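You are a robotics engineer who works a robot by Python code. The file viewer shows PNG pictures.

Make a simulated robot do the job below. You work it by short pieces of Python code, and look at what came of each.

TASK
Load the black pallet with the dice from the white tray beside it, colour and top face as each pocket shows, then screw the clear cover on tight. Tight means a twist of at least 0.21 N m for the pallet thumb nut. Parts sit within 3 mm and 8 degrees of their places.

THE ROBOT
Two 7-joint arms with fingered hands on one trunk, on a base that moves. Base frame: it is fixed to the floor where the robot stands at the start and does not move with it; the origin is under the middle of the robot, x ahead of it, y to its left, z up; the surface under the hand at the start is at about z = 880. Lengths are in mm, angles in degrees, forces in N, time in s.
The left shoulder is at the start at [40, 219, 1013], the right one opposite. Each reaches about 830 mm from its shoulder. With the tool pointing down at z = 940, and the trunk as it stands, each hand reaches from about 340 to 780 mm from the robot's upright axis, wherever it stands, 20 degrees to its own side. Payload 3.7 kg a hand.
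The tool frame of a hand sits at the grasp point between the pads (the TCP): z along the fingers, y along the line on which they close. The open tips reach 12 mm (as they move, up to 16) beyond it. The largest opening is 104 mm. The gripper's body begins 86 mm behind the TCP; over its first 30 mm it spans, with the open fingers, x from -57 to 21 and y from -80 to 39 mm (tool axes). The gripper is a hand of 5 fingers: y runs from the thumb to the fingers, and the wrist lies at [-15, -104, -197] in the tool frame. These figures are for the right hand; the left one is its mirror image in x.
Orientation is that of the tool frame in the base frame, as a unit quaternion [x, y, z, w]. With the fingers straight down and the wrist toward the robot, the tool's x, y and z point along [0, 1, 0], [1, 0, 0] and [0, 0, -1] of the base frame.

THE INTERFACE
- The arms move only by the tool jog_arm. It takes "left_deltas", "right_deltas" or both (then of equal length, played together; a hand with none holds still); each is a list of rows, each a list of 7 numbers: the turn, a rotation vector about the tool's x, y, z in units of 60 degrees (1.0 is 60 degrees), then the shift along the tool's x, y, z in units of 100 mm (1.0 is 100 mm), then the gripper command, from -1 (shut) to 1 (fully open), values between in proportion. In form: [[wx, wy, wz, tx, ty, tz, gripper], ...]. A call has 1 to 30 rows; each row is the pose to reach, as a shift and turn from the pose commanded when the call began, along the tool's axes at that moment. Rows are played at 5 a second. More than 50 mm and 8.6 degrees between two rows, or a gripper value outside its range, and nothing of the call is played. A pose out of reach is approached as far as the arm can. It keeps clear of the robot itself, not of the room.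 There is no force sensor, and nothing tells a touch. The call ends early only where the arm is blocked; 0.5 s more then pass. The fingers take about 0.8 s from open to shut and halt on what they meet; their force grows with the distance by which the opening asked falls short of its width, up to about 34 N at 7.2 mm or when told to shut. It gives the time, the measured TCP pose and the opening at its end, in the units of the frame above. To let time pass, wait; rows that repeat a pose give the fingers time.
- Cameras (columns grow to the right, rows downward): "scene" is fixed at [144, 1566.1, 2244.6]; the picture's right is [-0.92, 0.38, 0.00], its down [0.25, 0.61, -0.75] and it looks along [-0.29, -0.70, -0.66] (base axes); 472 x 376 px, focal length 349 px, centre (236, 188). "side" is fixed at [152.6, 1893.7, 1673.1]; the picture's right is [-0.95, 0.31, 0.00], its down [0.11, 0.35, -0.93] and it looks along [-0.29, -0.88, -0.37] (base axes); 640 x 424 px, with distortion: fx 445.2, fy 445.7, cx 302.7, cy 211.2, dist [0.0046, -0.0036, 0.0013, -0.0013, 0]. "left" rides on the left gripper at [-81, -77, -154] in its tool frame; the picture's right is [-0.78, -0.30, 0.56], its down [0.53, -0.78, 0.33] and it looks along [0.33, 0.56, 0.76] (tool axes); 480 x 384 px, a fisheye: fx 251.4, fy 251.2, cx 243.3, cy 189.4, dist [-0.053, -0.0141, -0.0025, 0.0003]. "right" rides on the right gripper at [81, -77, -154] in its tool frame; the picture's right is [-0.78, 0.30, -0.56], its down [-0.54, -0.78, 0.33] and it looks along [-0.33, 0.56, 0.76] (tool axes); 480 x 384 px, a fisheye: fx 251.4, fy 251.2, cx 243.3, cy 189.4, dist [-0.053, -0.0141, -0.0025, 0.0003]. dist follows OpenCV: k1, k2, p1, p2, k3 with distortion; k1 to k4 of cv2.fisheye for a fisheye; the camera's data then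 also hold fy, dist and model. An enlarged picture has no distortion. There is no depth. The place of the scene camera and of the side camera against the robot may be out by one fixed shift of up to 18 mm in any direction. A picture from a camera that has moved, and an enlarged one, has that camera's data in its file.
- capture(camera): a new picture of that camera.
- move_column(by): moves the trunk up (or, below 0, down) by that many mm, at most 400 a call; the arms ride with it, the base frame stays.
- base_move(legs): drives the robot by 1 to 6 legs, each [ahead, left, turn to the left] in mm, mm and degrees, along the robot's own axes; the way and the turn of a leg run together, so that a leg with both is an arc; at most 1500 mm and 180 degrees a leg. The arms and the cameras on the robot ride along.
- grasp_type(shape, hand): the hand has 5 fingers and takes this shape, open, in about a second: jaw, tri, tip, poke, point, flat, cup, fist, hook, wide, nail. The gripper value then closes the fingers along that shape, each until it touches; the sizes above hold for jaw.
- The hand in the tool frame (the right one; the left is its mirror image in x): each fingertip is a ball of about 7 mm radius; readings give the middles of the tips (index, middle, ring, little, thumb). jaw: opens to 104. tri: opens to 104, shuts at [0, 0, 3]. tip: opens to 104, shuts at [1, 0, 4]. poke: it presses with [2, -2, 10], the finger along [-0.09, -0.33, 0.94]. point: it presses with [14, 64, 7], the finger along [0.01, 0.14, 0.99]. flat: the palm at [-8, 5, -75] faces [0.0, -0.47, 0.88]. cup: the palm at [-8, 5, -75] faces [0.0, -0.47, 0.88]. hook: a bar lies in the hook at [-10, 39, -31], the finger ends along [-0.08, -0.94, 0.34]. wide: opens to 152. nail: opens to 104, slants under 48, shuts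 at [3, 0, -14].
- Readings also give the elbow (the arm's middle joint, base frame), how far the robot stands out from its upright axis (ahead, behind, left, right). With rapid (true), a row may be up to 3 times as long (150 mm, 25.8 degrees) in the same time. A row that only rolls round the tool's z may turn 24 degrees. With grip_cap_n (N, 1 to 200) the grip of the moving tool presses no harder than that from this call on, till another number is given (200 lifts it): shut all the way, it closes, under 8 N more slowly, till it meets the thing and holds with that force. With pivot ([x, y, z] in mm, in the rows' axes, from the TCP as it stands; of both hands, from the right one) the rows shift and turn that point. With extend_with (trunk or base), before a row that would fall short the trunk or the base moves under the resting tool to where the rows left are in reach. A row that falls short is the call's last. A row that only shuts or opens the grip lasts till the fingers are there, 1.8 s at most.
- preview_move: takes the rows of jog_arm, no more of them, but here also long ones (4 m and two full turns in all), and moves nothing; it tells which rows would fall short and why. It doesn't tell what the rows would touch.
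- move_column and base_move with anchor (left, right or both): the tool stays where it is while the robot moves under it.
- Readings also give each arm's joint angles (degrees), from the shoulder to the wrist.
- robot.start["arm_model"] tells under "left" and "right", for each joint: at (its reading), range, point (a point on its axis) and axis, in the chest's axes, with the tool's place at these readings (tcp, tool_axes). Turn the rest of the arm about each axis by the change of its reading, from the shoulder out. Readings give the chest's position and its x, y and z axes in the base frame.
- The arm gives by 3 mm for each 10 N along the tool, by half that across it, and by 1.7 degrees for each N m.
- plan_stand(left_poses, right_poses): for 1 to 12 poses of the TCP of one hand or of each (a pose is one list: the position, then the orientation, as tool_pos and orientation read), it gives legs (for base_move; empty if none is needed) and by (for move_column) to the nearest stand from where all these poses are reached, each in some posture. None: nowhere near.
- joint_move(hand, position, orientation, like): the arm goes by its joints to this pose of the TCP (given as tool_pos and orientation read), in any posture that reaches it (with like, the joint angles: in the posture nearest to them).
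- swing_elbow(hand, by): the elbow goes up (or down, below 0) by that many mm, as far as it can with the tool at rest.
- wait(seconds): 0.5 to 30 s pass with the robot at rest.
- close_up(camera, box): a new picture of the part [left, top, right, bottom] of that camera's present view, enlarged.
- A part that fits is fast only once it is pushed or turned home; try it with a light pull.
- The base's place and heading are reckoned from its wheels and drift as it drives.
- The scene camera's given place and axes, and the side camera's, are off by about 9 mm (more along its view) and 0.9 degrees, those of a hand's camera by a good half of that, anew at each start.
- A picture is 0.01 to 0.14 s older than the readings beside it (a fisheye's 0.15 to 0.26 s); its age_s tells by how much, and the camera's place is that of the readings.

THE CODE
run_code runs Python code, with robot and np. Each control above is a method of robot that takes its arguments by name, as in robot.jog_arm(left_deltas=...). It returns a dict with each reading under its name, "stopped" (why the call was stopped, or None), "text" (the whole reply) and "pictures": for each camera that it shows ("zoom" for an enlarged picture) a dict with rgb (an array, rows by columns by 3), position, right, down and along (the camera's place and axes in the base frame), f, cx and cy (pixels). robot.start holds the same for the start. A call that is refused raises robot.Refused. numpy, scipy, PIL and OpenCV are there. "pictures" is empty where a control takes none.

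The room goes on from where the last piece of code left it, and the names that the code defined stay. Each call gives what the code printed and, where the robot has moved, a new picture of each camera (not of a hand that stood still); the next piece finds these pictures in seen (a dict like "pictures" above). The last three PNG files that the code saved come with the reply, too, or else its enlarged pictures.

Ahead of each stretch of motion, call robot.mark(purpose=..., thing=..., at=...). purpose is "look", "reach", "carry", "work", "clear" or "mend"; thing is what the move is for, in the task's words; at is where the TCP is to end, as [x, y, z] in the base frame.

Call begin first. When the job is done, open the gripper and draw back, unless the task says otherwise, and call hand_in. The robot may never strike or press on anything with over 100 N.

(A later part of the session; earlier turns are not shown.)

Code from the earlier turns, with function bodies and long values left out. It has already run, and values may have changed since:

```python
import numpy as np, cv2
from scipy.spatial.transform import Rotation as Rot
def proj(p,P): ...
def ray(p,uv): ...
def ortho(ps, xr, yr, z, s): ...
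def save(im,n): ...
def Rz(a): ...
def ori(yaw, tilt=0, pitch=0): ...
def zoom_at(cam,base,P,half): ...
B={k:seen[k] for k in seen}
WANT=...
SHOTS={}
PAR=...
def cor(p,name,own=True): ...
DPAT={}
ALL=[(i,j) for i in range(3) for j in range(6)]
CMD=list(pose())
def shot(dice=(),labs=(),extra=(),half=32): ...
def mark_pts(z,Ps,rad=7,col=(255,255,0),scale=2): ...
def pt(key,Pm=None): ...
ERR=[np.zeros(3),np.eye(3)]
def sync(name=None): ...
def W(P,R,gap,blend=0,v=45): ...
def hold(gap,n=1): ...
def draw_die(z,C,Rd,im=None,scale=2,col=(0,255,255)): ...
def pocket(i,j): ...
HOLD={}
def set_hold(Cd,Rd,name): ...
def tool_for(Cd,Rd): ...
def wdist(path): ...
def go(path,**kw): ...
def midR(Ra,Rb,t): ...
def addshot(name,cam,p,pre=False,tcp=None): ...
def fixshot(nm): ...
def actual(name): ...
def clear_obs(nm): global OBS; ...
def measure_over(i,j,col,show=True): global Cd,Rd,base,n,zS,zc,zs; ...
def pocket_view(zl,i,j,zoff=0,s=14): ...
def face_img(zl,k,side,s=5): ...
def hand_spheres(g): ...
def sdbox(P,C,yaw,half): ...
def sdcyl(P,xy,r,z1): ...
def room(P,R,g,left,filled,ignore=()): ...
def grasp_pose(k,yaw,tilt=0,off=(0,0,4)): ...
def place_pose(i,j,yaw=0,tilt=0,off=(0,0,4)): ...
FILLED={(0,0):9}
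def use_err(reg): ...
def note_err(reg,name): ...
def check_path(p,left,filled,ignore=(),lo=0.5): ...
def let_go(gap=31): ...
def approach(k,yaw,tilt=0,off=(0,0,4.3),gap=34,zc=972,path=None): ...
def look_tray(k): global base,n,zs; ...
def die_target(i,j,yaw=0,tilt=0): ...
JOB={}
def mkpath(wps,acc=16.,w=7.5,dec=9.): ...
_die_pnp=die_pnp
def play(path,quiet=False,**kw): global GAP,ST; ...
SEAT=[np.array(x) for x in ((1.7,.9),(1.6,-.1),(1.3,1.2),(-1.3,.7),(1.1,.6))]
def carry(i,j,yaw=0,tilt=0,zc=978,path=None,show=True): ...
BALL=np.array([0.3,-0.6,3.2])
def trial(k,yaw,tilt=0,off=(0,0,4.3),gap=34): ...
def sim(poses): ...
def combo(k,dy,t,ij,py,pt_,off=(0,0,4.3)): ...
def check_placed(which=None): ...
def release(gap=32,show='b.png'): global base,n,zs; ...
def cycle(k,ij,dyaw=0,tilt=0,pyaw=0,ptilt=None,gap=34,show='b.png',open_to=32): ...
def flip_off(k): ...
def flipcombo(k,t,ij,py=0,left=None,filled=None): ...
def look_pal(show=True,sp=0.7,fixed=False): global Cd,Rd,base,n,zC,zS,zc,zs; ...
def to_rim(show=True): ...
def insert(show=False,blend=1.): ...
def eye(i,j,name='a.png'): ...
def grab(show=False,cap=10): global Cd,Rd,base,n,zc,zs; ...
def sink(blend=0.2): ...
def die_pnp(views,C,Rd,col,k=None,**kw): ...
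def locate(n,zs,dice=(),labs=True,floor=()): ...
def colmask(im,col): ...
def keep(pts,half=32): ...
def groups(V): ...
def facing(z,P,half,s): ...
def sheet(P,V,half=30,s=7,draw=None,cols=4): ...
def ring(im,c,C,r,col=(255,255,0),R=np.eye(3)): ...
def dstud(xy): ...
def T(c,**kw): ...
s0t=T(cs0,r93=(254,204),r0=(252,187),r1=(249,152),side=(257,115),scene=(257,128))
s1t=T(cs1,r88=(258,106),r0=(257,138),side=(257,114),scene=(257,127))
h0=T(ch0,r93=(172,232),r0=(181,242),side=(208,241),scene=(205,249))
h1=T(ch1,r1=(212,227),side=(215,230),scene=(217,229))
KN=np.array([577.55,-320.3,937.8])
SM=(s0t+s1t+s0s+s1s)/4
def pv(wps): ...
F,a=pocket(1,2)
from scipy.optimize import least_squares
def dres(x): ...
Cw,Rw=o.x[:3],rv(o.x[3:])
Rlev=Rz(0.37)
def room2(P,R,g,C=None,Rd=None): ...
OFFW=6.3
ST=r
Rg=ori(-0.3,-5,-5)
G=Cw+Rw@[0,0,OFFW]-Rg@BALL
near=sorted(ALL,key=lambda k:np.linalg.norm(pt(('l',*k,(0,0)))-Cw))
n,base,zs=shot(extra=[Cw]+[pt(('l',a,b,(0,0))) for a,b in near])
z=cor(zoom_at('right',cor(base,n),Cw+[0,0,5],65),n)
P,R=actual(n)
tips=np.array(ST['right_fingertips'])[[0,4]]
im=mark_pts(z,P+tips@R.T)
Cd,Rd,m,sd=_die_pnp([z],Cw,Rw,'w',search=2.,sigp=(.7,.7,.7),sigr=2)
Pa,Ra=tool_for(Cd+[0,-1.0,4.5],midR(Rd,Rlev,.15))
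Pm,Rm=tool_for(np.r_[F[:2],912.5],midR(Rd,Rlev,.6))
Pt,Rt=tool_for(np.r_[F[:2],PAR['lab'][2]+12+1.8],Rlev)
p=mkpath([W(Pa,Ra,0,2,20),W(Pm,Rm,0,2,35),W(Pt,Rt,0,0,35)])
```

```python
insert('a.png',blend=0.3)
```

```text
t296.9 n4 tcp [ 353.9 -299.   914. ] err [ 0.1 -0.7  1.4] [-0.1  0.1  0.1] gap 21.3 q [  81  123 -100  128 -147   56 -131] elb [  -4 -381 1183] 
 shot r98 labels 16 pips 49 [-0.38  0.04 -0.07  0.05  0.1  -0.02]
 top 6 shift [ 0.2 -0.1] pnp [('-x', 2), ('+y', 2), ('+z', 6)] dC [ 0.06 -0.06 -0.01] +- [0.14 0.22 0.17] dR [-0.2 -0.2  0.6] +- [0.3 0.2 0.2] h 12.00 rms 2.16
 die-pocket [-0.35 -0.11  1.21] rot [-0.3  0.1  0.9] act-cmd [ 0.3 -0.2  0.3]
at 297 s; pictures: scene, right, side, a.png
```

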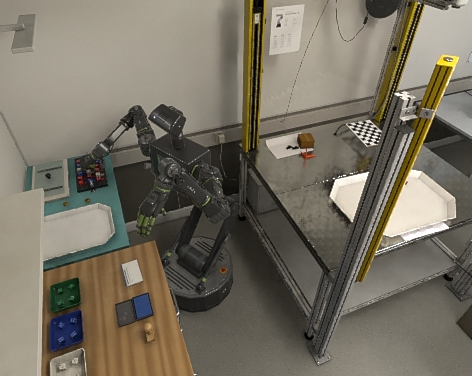

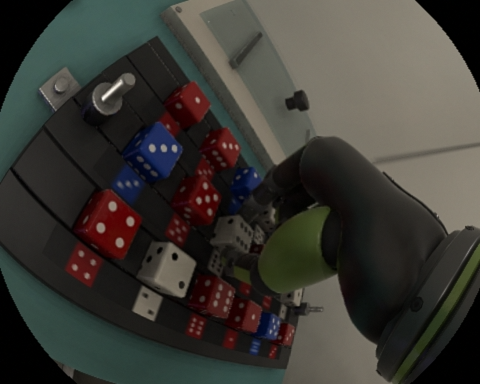

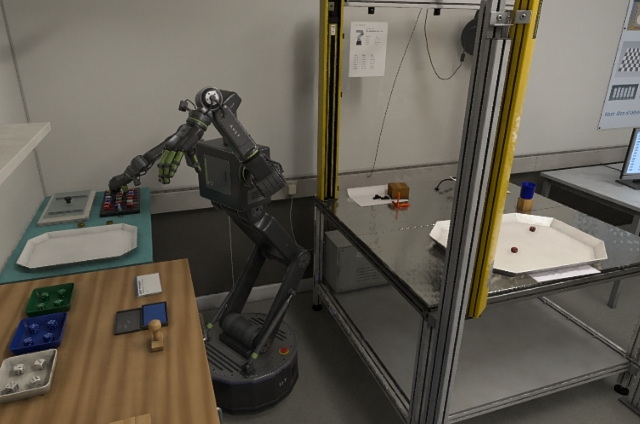

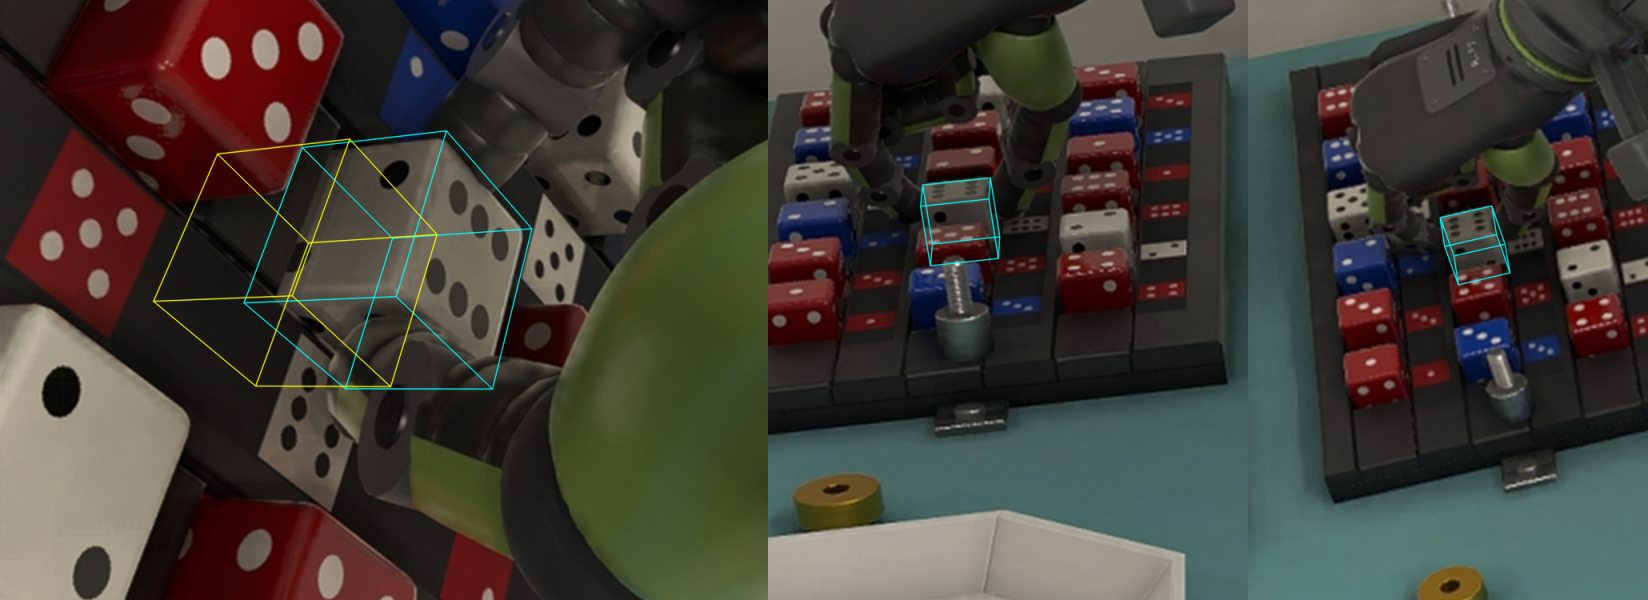

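```python
release(30,'b.png')
P,R=actual(n); tips=np.array(ST['right_fingertips'])[[0,4]]; print(ST['right_finger_gap'],tips,P+tips@R.T,room(P,R,30,(),FILLED))
Cc=F+[0,0,20]
z1=cor(zoom_at('side',B['side'],Cc,14),'side'); z2=cor(zoom_at('scene',B['scene'],Cc,12),'scene')
im,cc=sheet(Cc,[('side',z1),('scene',z2)],half=55,s=6); save(im,'a.png')
```

```text
shot r99 labels 16 pips 47 [-0.4  -0.27  0.94  0.05  0.03 -0.03]
 top 6 shift [-0.5  0.1] pnp [('-x', 1), ('+y', 1), ('+z', 6)] dC [ 0.04 -0.11 -0.09] +- [0.19 0.28 0.21] dR [0.  0.2 0. ] +- [0.3 0.2 0.2] h 12.00 rms 0.21
 RELEASED [-0.5  0.  -0.1] [0.  0.2 0. ] act-cmd [ 0.3 -0.4  1.3]
31.2 [[  1.   21.7   4.2]
 [  0.7 -22.2   2.7]] [[ 376.111 -298.891  911.209]
 [ 332.225 -299.771  909.553]] [(2.5, 'p12', 'index'), (2.9, 'pallet', 'thumb')]
at 298 s; pictures: scene, right, side, b.png, a.png
```

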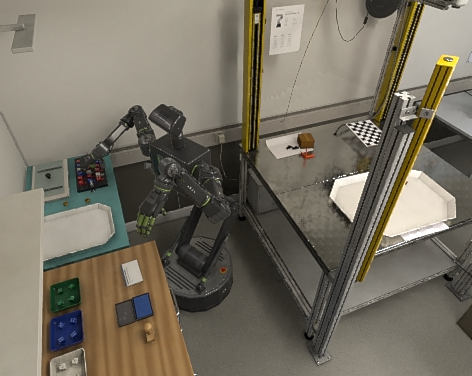

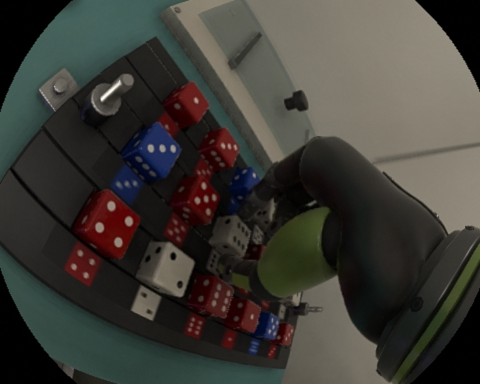

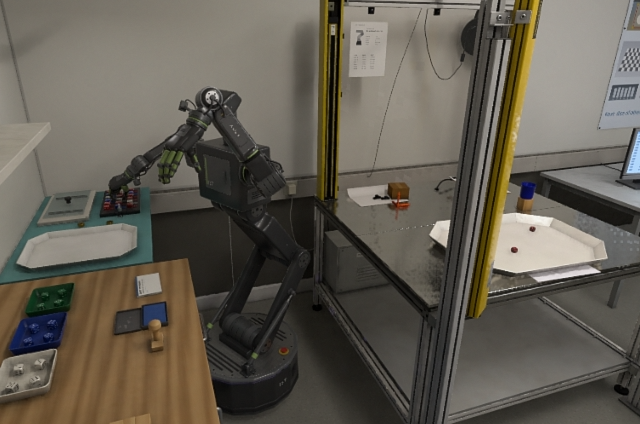

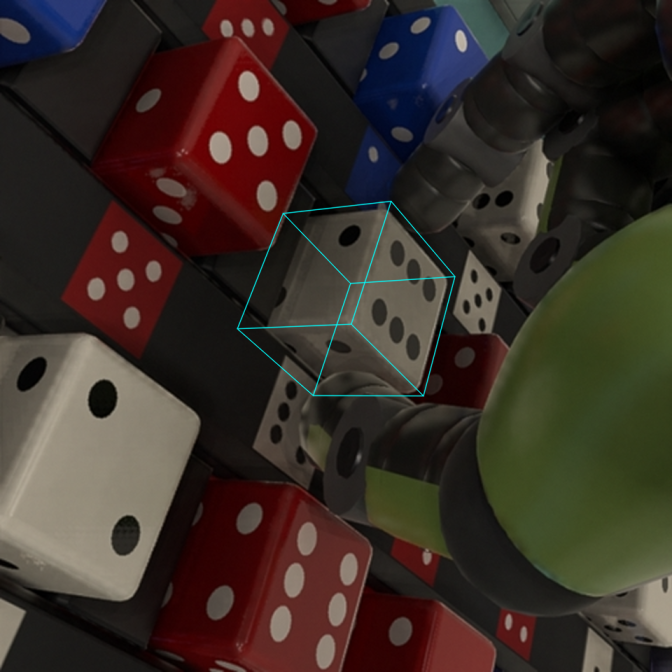

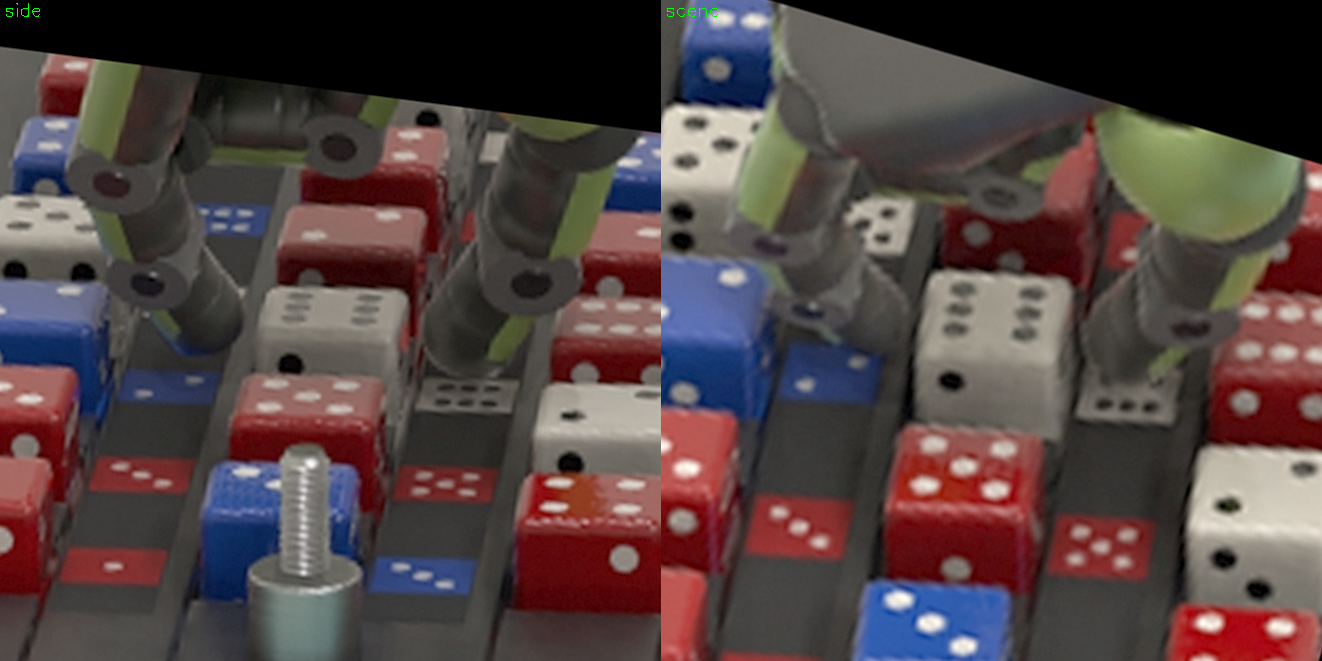

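```python
robot.mark(purpose='reach',thing='knob of the clear cover',at=[577.5,-320.3,965])
RC=ori(-6); ERR[0]=np.array([0.5,-0.8,0.3]); ERR[1]=np.eye(3)
p=mkpath([(CMD[0]+[0,0,20],CMD[1],30,0,12),(np.r_[CMD[0][:2],968],midR(CMD[1],RC,.15),36,30,35),W([KN[0],KN[1],965],RC,90,0,40)])
print(len(p),check_path(p,(),FILLED)); go(p)
r=robot.grasp_type(shape='tri',hand='right'); ST=r; GAP=104; print(r['right_fingertips'],r['right_finger_gap'],r['right_tool_pos'],r['stopped'])
n,base,zs=shot(extra=[KN,h0]); print(len(zs))
zs_side=zoom_at('side',B['side'],np.array([347,-321,910]),30); zs_scene=zoom_at('scene',B['scene'],np.array([347,-321,910]),28)
save(ortho(cor(zs_scene,'scene'),(260,440),(-500,-140),914,3),'b.png')
zl=[cor(zs_scene,'scene'),cor(zs_side,'side')]
for ij,k in sorted(FILLED.items()):
    F2,ya=pocket(*ij); c,v=WANT[ij[0]][ij[1]]
    C3,R3,m,sd=_die_pnp(zl,F2+[0,0,12],Rz(ya),c,sigp=(1,1,3),sigr=5,verbose=False); print(ij,c,v,m,(C3-F2-[0,0,12]).round(1),Rot.from_matrix(R3@Rz(-ya)).as_rotvec(degrees=True).round(1))
```

```text
11 ((4.1, 'p12', 'thumb'), 0)
t301.5 n11 tcp [ 576.1 -319.1  965.4] err [-0.9  0.4  0.7] [0.  0.2 0.2] gap 89.9 q [  81   88  -80   63  -98   54 -168] elb [ 173 -326 1160] 
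[[9.3, 58.9, 2.6], [-9.2, 54.7, 5.2], [-25.4, -7.5, -55.5], [-37.0, -8.2, -62.7], [0.8, -59.4, 1.7]] 102.7 [576.1, -319.2, 965.3] None
2
(0, 0) r 4 10 [-0.4  0.3 -0.1] [-0.1 -0.1  0.8]
(0, 1) w 2 7 [-0.2  0.7 -0. ] [0.7 0.2 0.4]
(0, 2) r 6 14 [ 0.6  0.4 -0.1] [0.1 0.  0.1]
(0, 3) r 1 6 [-0.3 -0.4 -0.1] [-0.8 -0.5 -0.1]
(0, 4) b 5 11 [-0.   0.7 -0. ] [-0.2  0.2 -0. ]
(0, 5) r 3 7 [-0.4  0.2 -0. ] [-0.4  0.2 -0.1]
(1, 0) b 3 5 [1.3 1.1 0.2] [ 7.1 -6.2  0.7]
(1, 1) r 5 11 [-0.4  0.2 -0.2] [-0.1 -0.1  0.3]
(1, 2) w 6 14 [-0.3 -0.1 -0.1] [ 0.5 -0.2  0.2]
(1, 3) r 2 6 [ 0.1  0.4 -0.2] [ 0.5  1.  -0.2]
(1, 4) r 4 9 [ 0.2  0.6 -0.1] [-0.2  0.1 -0.2]
(1, 5) w 1 5 [-0.7  0.7  0. ] [ 1.1  0.9 -0.1]
(2, 0) r 1 6 [-0.1  0.1 -0.3] [ 0.2 -0.   0.2]
(2, 1) r 3 9 [-0.3 -0.6 -0.1] [-3.2  3.8 -1.4]
(2, 2) b 2 7 [-0.1 -0.  -0.3] [-0.5  0.3 -1.1]
(2, 3) w 5 16 [ 0.4  0.4 -0.1] [ 0.7  0.3 -0.8]
(2, 4) b 6 14 [ 0.2  0.3 -0.2] [-0.2  0.   0.3]
(2, 5) r 6 15 [ 0.4 -0.4 -0.1] [-0.2 -0.1 -1. ]
at 302 s; pictures: scene, right, side, b.png
```

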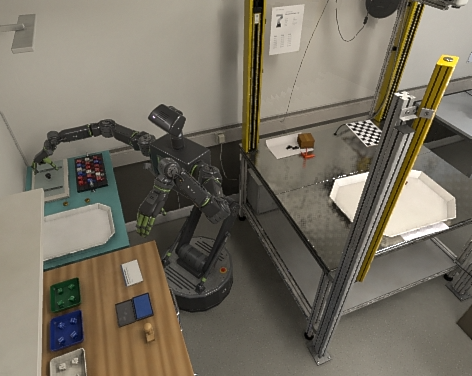

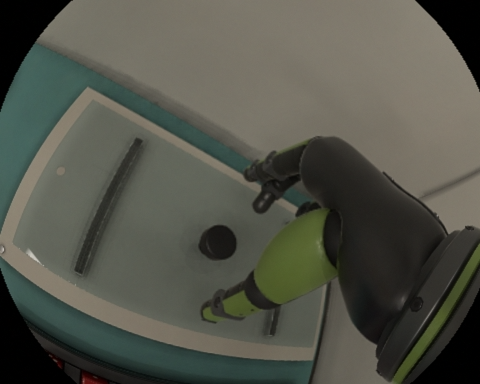

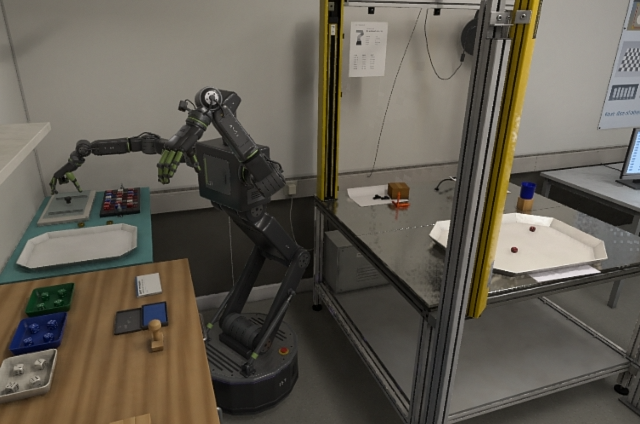

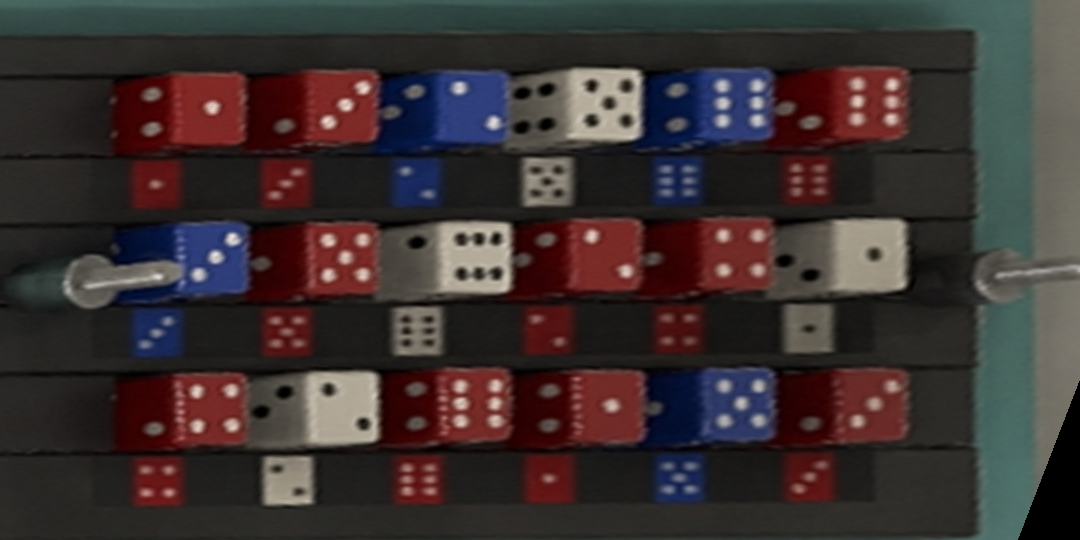

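```python
def dd(im,c):
    for ij in FILLED:
        F2,ya=pocket(*ij); X=F2+[0,0,24]+np.array([[12,12,0],[12,-12,0],[-12,-12,0],[-12,12,0]])@Rz(ya).T
        cv2.polylines(im,[np.round((proj(c,X)-.5)*16).astype(np.int32)],True,(0,255,255),1,cv2.LINE_AA,4)
im,_=sheet(np.array([380,-235,914.]),[('scene',zl[0]),('side',zl[1])],half=55,s=5,draw=dd); save(im,'b.png')
NK=n; bK=base
zk=cor(zoom_at('right',cor(base,n),KN,32),n); zh=cor(zoom_at('right',cor(base,n),h0,32),n)
a,ck=sheet(KN,[(n,zk)],half=24,s=12,draw=lambda im,c:ring(im,c,KN,15)); b,chh=sheet(h0,[(n,zh)],half=24,s=12,draw=lambda im,c:ring(im,c,h0,4.85))
save(np.hstack([a,b]),'a.png'); print(SHOTS[n]['tcp'],CMD[0])
```

```text
[ 576.112 -321.654  965.319] [ 577.05 -319.5   964.7 ]
at 302 s; pictures: b.png, a.png
```

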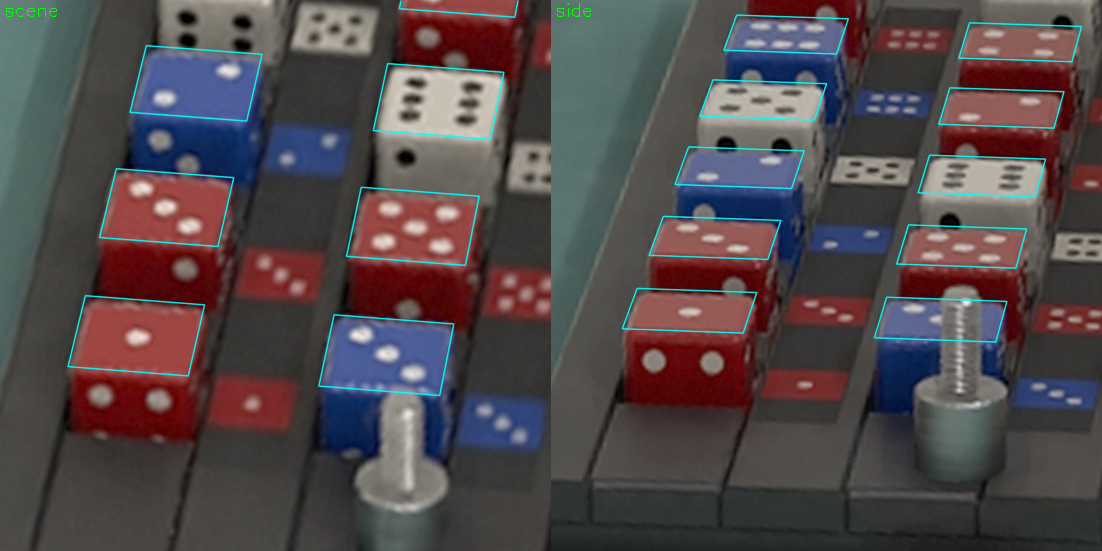

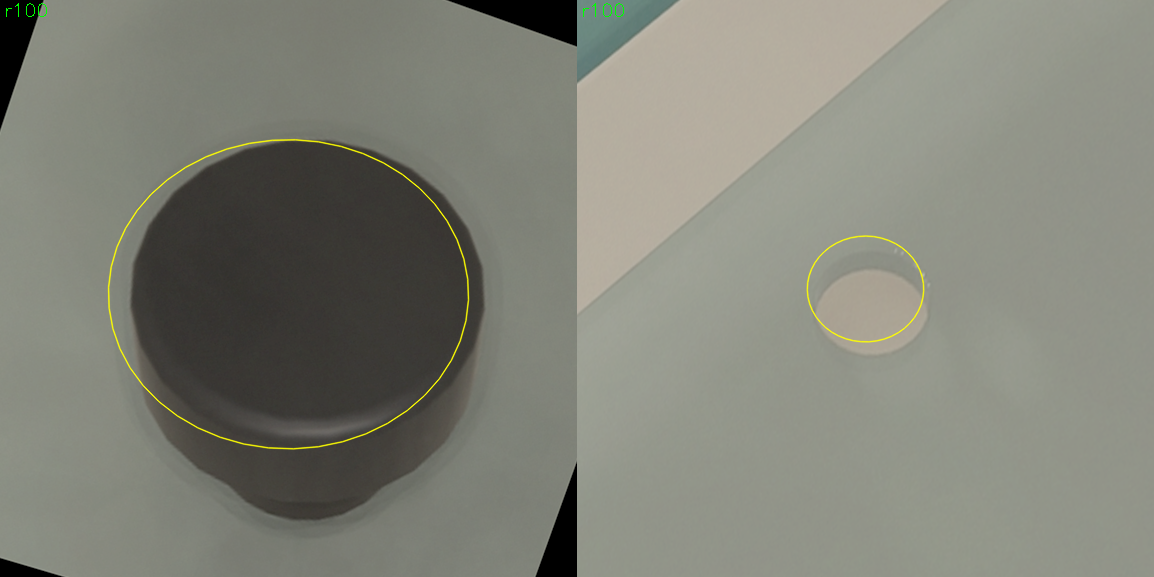

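```python
def shift_from(obs,prior=2.0):
    """obs: (camera, pixel, known point); gives the camera's true shift"""
    def f(x):
        r=[]
        for c,uv,X in obs: r+=list(np.cross(np.array(X)-c['position']-x,ray(c,uv)[0])/0.15)
        return np.r_[r,x/prior]
    o=least_squares(f,np.zeros(3)); print('shift',o.x.round(2),'res',(o.fun[:-3]*.15).round(2)); return o.x
PAR['s_'+n][:3]+=shift_from([(ck[n],(307,294),KN-[0,0,.4]),(chh[n],(295,312),h0)])
print(actual(n)[0],actual(n)[0]-CMD[0])
```

```text
shift [0.73 1.45 1.49] res [ 0.01  0.1  -0.04  0.   -0.1  -0.03]
[ 576.843 -320.205  966.804] [-0.207 -0.705  2.104]
at 302 s; pictures: none, as the robot has not moved
```

```python
sync(n); ERR[0][2]=1.4; ERR[1]=np.eye(3)
GK=np.array([KN[0]-0.3,KN[1],934.6])
robot.mark(purpose='reach',thing='knob of the clear cover',at=list(map(float,GK)))
p=mkpath([W(GK+[0,0,14],RC,56,0,9),W(GK,RC,42,0,8)]); go(p+p[-1:]); print(ST['right_fingertips'])
n,base,zs=shot()
zk=cor(zoom_at('right',cor(base,n),KN,50),n); zh=cor(zoom_at('right',cor(base,n),h0,32),n)
a,ck=sheet(KN,[(n,zk)],half=36,s=8,draw=lambda im,c:ring(im,c,KN,15)); b,chh=sheet(h0,[(n,zh)],half=24,s=12,draw=lambda im,c:ring(im,c,h0,4.85))
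z1=cor(zoom_at('side',B['side'],KN,14),'side'); c,_=sheet(KN,[('side',z1)],half=48,s=6)
save(np.hstack([a,b,c]),'a.png'); print(SHOTS[n]['tcp'],CMD[0])
```

```text
t304.1 n6 tcp [ 577.8 -321.3  934. ] err [ 0.3 -1.7  0.8] [0.  0.2 0.2] gap 42.3 q [  78   88  -83   61  -95   49 -168] elb [ 178 -325 1159] 
[[8.9, 27.7, 3.8], [-8.7, 28.6, 3.9], [-25.4, -7.5, -55.5], [-37.0, -8.2, -62.7], [-0.4, -28.7, 3.0]]
[ 577.125 -321.351  934.296] [ 577.457 -319.595  933.2  ]
at 304 s; pictures: scene, right, side, a.png
```

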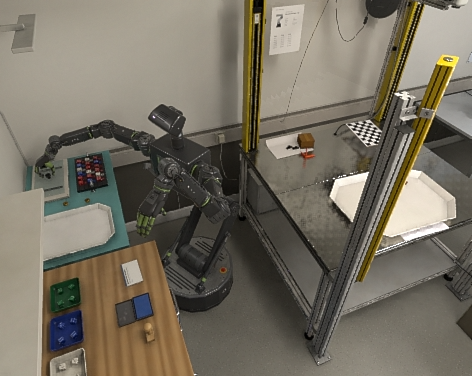

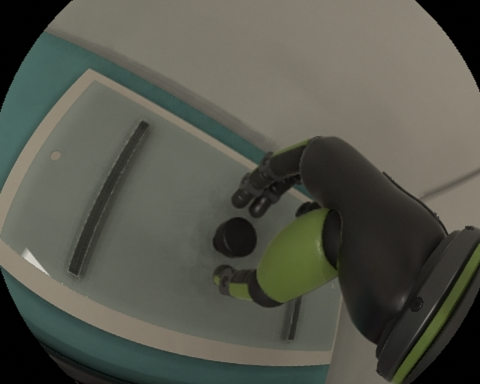

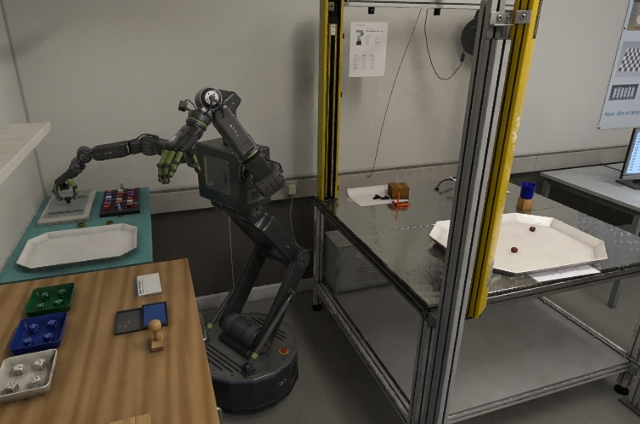

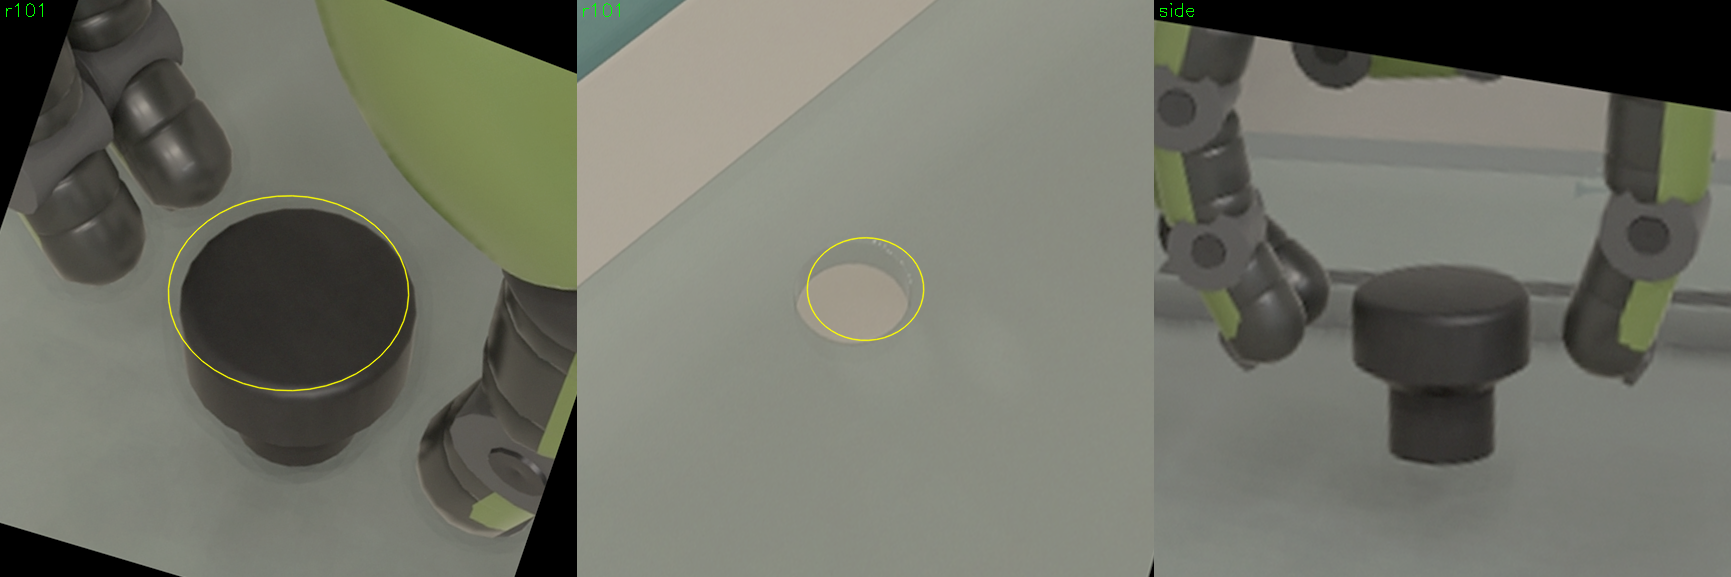

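```python
PAR['s_'+n][:3]+=shift_from([(ck[n],(298,305),KN-[0,0,.4]),(chh[n],(275,303),h0)]); print(actual(n)[0],actual(n)[0]-CMD[0]); PK0=actual(n)
go(hold(0),grip_cap_n=18); print(ST['right_fingertips'])
n,base,zs=shot()
zk=cor(zoom_at('right',cor(base,n),KN,50),n); zh=cor(zoom_at('right',cor(base,n),h0,32),n)
a,ck=sheet(KN,[(n,zk)],half=36,s=8,draw=lambda im,c:ring(im,c,KN,15)); b,chh=sheet(h0,[(n,zh)],half=24,s=12,draw=lambda im,c:ring(im,c,h0,4.85))
z1=cor(zoom_at('side',B['side'],KN,14),'side'); c,_=sheet(KN,[('side',z1)],half=48,s=6,draw=lambda im,c:ring(im,c,KN,15))
save(np.hstack([a,b,c]),'a.png'); print(SHOTS[n]['tcp'],CMD[0])
```

```text
shift [ 1.5  -0.25  1.33] res [ 0.03  0.2  -0.1   0.04 -0.2  -0.06]
[ 578.627 -321.599  935.626] [ 1.169 -2.004  2.426]
t305.8 n1 tcp [ 577.8 -321.5  933.8] err [ 0.3 -1.9  0.6] [0.  0.2 0.2] gap 19.2 q [  78   88  -83   61  -95   49 -168] elb [ 178 -325 1159] 
[[9.0, 14.5, 3.7], [-9.1, 16.3, 4.2], [-25.0, -7.1, -61.5], [-36.0, -7.2, -67.1], [-0.2, -20.0, 3.0]]
[ 577.017 -321.432  934.082] [ 577.457 -319.595  933.2  ]
at 306 s; pictures: scene, right, side, a.png
```

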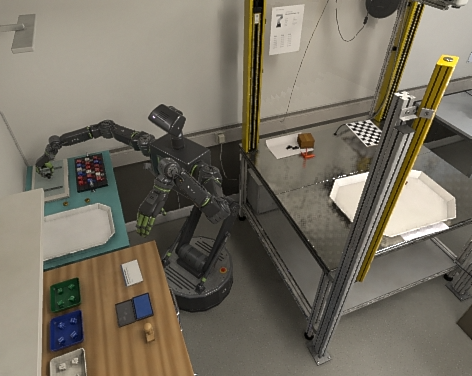

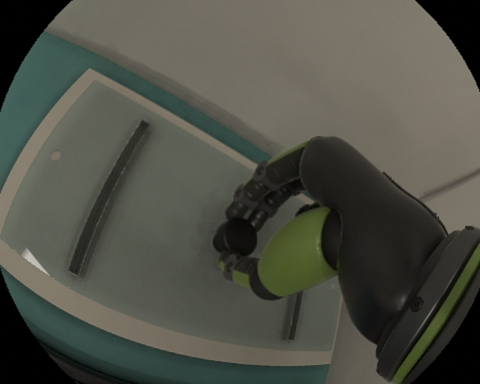

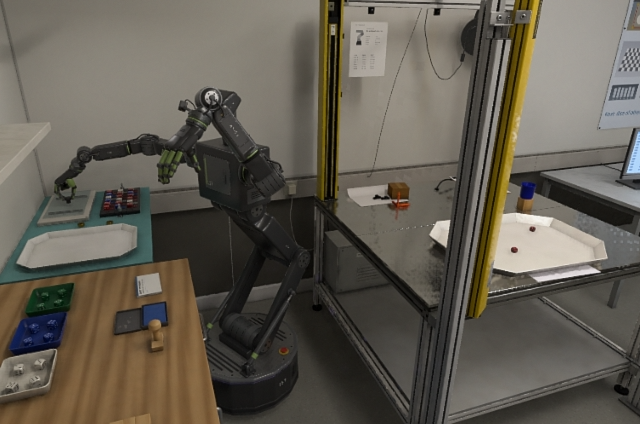

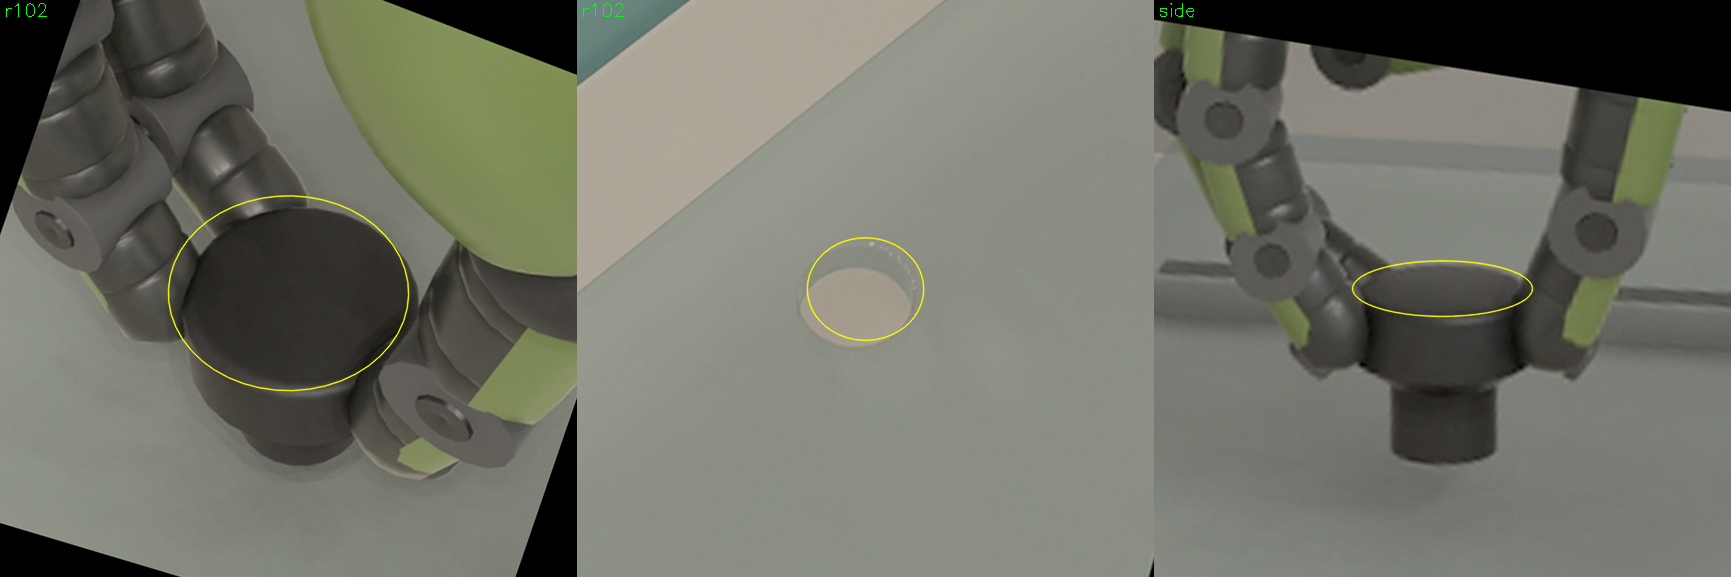

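```python
CK=[CMD[0].copy(),CMD[1].copy()]; DSH=np.r_[SM[:2]-(h0+h1)[:2]/2,0]; print(DSH)
robot.mark(purpose='carry',thing='clear cover onto the two studs of the pallet',at=list(map(float,GK+DSH+[0,0,9])))
p=mkpath([(CMD[0]+[0,0,8],CMD[1],0,0,6),(CMD[0]+[0,0,40],CMD[1],0,0,14)]); go(p+p[-1:]); print(ST['right_fingertips'])
n,base,zs=shot(); up=np.array([0,0,40.])
def three(Ps,half=24,s=8,names=('right','side','scene'),draw=None):
    global CC
    rows=[]; CC=[]
    for P in Ps:
        V=[]
        for nm in names:
            V.append((n,cor(zoom_at('right',cor(base,n),P,max(32,251*half*1.3/np.linalg.norm(P-base['position']))),n)) if nm=='right' else (nm,cor(zoom_at(nm,B[nm],P,14),nm)))
        im,c=sheet(P,V,half=half,s=s,draw=(lambda im,c:draw(im,c,P)) if draw else None); rows.append(im); CC.append(c)
    w=max(r.shape[1] for r in rows); return np.vstack([np.pad(r,((0,0),(0,w-r.shape[1]),(0,0))) for r in rows])
save(three([h0+up,h1+up],draw=lambda im,c,P:ring(im,c,P,4.85)),'a.png')
```

```text
[-230.339   -0.928    0.   ]
t307.2 n6 tcp [ 579.  -319.5  973.6] err [1.5 0.1 0.4] [0.  0.2 0.2] gap 19.3 q [  81   88  -78   61  -99   56 -169] elb [ 179 -324 1162] 
[[9.0, 14.5, 3.7], [-9.1, 16.3, 4.2], [-24.6, -3.8, -65.1], [-37.2, -5.6, -70.7], [-0.2, -20.0, 3.0]]
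at 307 s; pictures: scene, right, side, a.png
```

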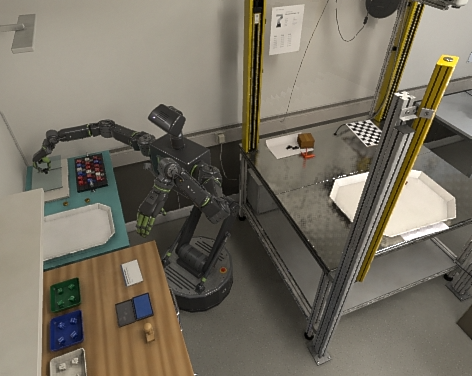

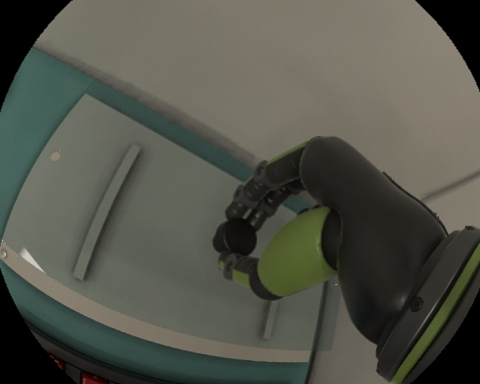

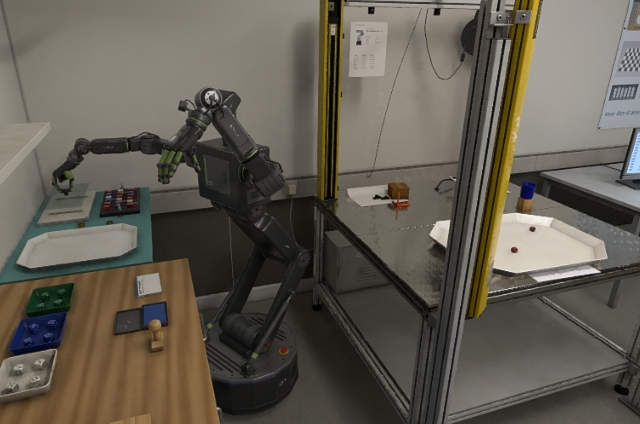

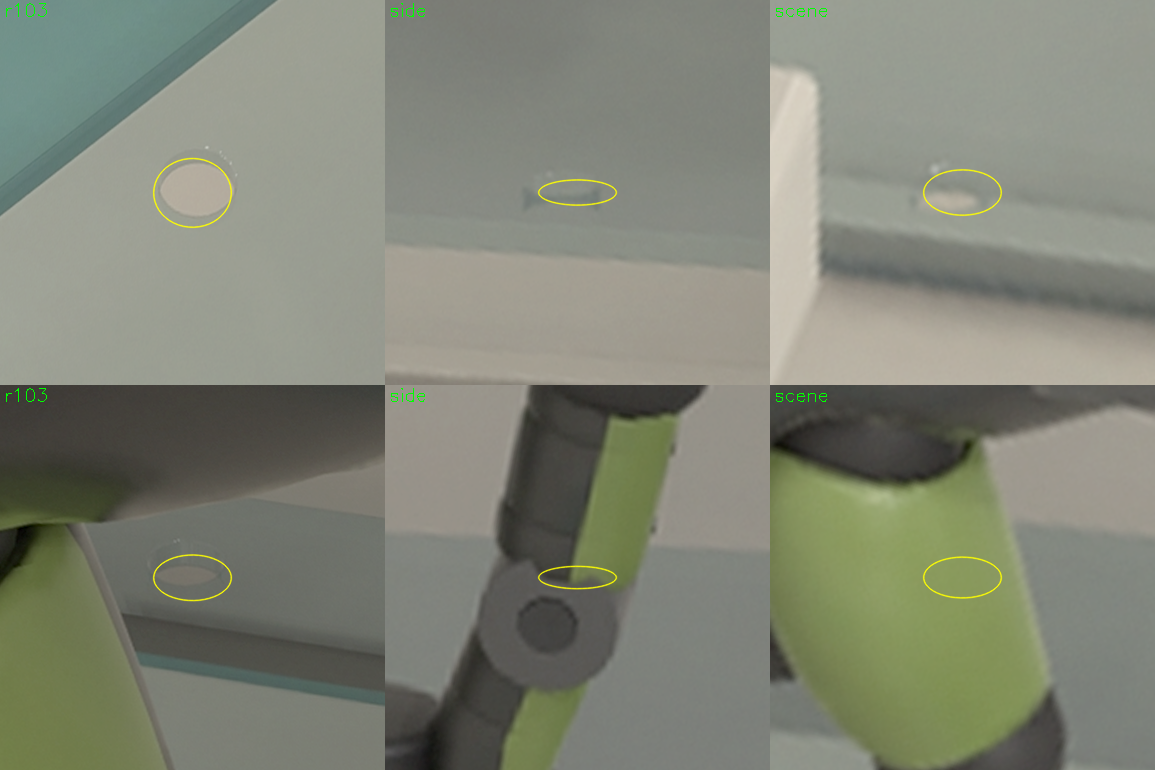

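```python
Pt=CK[0]+DSH+[0,0,34.]+[-0.5,-0.6,0]
p=mkpath([(CK[0]+[-25,0,50],CMD[1],0,20,25),(Pt+[22,0,16],CMD[1],0,16,30),(Pt,CMD[1],0,0,10)],acc=6,dec=5); print(len(p)); go(p+p[-1:]*3)
def look_cover():
    global n,base,zs
    n,base,zs=shot(labs=[(i,j) for i in range(3) for j in range(6)]); k=locate(n,zs); print(k,actual(n)[0],actual(n)[0]-CMD[0])
use_err('pal'); look_cover()
save(three([s0t+[0,0,3],s1t+[0,0,3]],half=20,s=10),'a.png')
```

```text
14
t311.3 n17 tcp [ 347.4 -323.1  967.8] err [ 0.8 -2.   0.6] [0.  0.2 0.2] gap 19.2 q [  84  131  -87  116 -103   53 -154] elb [ -49 -381 1180] 
 shot r104 labels 14 pips 48 [ 0.23 -0.41  1.51  0.11  0.07 -0.12]
48 [ 347.446 -321.815  968.919] [ 0.828 -0.692  1.719]
at 311 s; pictures: scene, right, side, a.png
```

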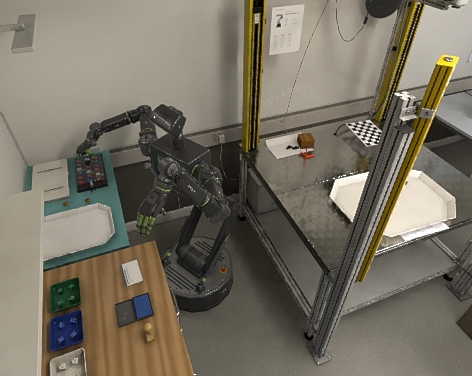

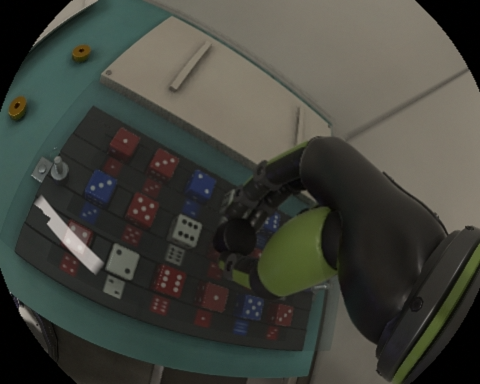

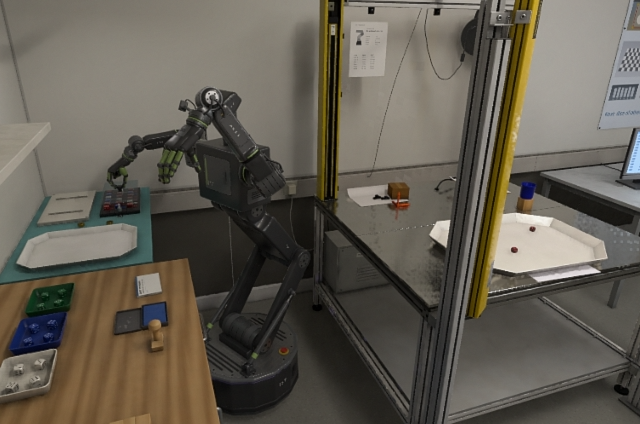

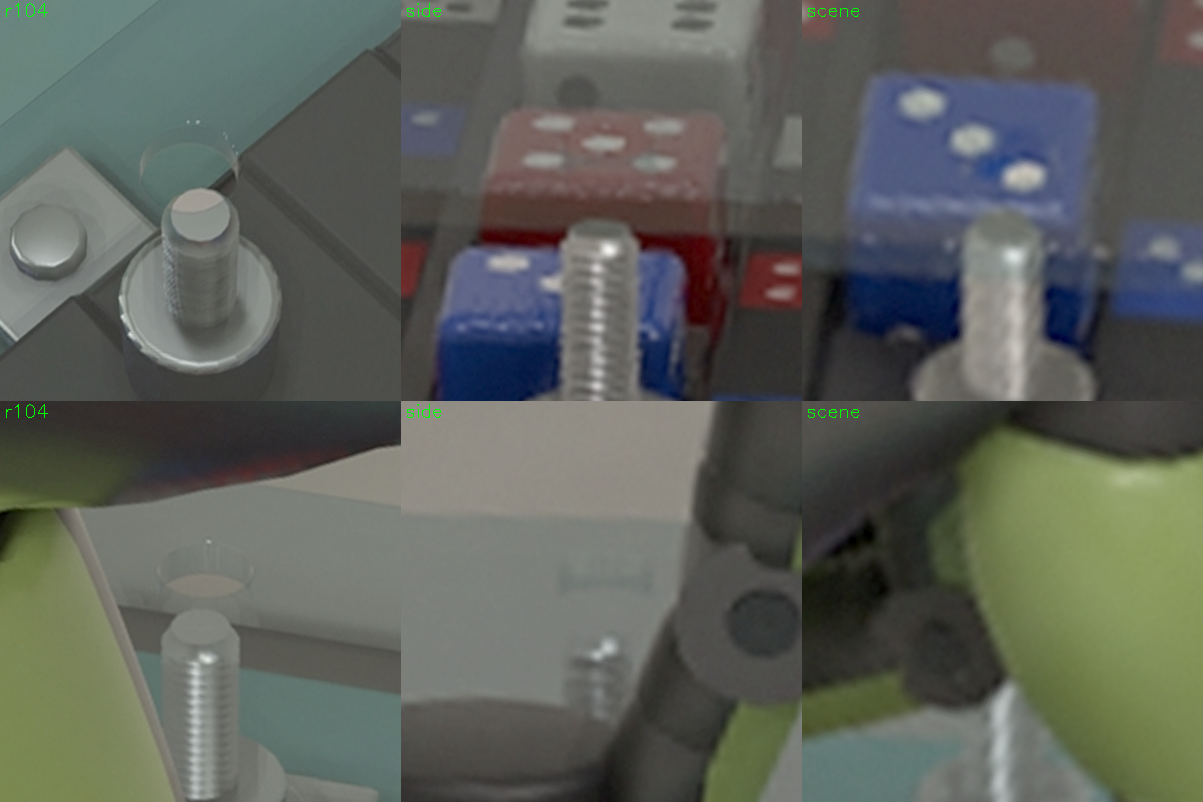

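```python
H0=T(CC[0],**{n:(190,177),'side':(203,163),'scene':(206,168)}); S0=T(CC[0],**{n:(200,216),'side':(198,229),'scene':(201,226)})
H1=T(CC[1],**{n:(206,185),'side':(205,176)}); S1=T(CC[1],**{n:(201,227),'side':(198,236)})
print(H0-S0,H1-S1,np.linalg.norm(H0-H1))
# knob: centre of the plate
save(three([SM*[1,1,0]+[0,0,971]],half=30,s=8,draw=lambda im,c,P:ring(im,c,P,15)),'a.png')
```

```text
[ 345.77 -168.5   942.49] [0.07 0.25 0.24]
[ 346.32 -169.39  934.87] [0.16 0.25 0.09]
[ 347.59 -472.4   940.78] [0.16 0.16]
[ 348.54 -474.29  933.93] [0.06 0.06]
[-0.546  0.891  7.618] [-0.956  1.893  6.845] 303.90755371915
at 311 s; pictures: a.png
```

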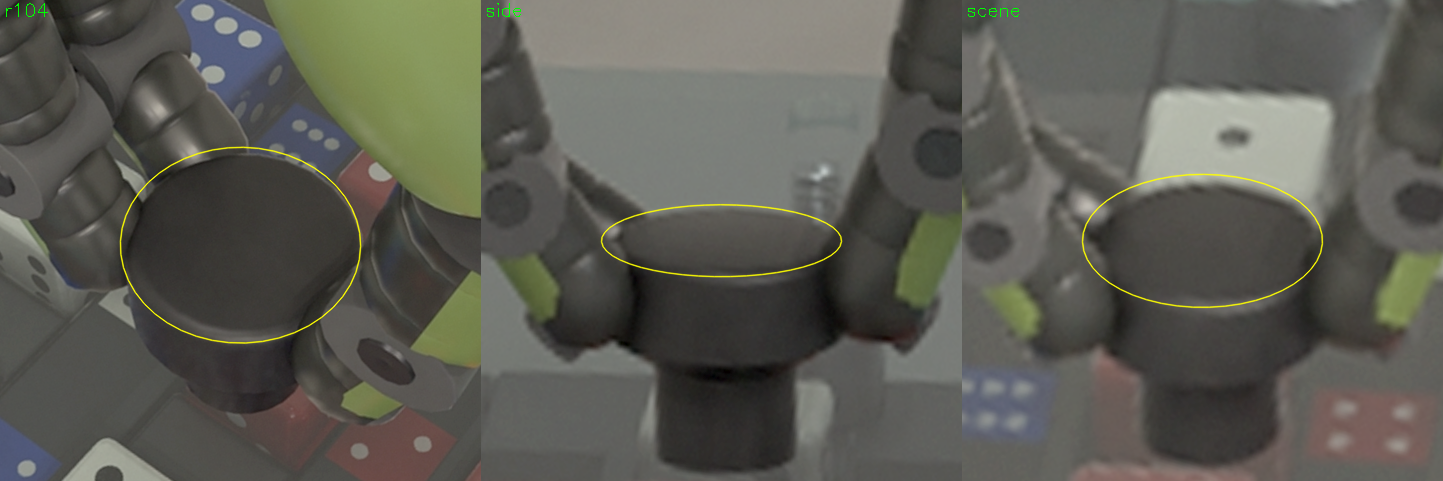

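```python
P1=CMD[0]+[0.7,-0.8,0]
p=mkpath([(P1-[0,0,3],CMD[1],0,0.5,2.5),(P1-[0,0,9],CMD[1],0,0,2.5)]); print(len(p)); go(p+p[-1:])
look_cover()
save(three([s0t-[0,0,3],s1t-[0,0,3]],half=20,s=10),'a.png')
```

```text
4
t312.4 n5 tcp [ 347.5 -322.1  957.8] err [ 0.2 -0.2 -0.4] [0.  0.2 0.2] gap 19.2 q [  84  131  -89  115 -104   51 -153] elb [ -45 -379 1180] 
 shot r105 labels 14 pips 46 [-0.42  1.17  2.02  0.12  0.05 -0.02]
46 [ 348.136 -321.275  959.812] [0.818 0.648 1.612]
at 312 s; pictures: scene, right, side, a.png
```

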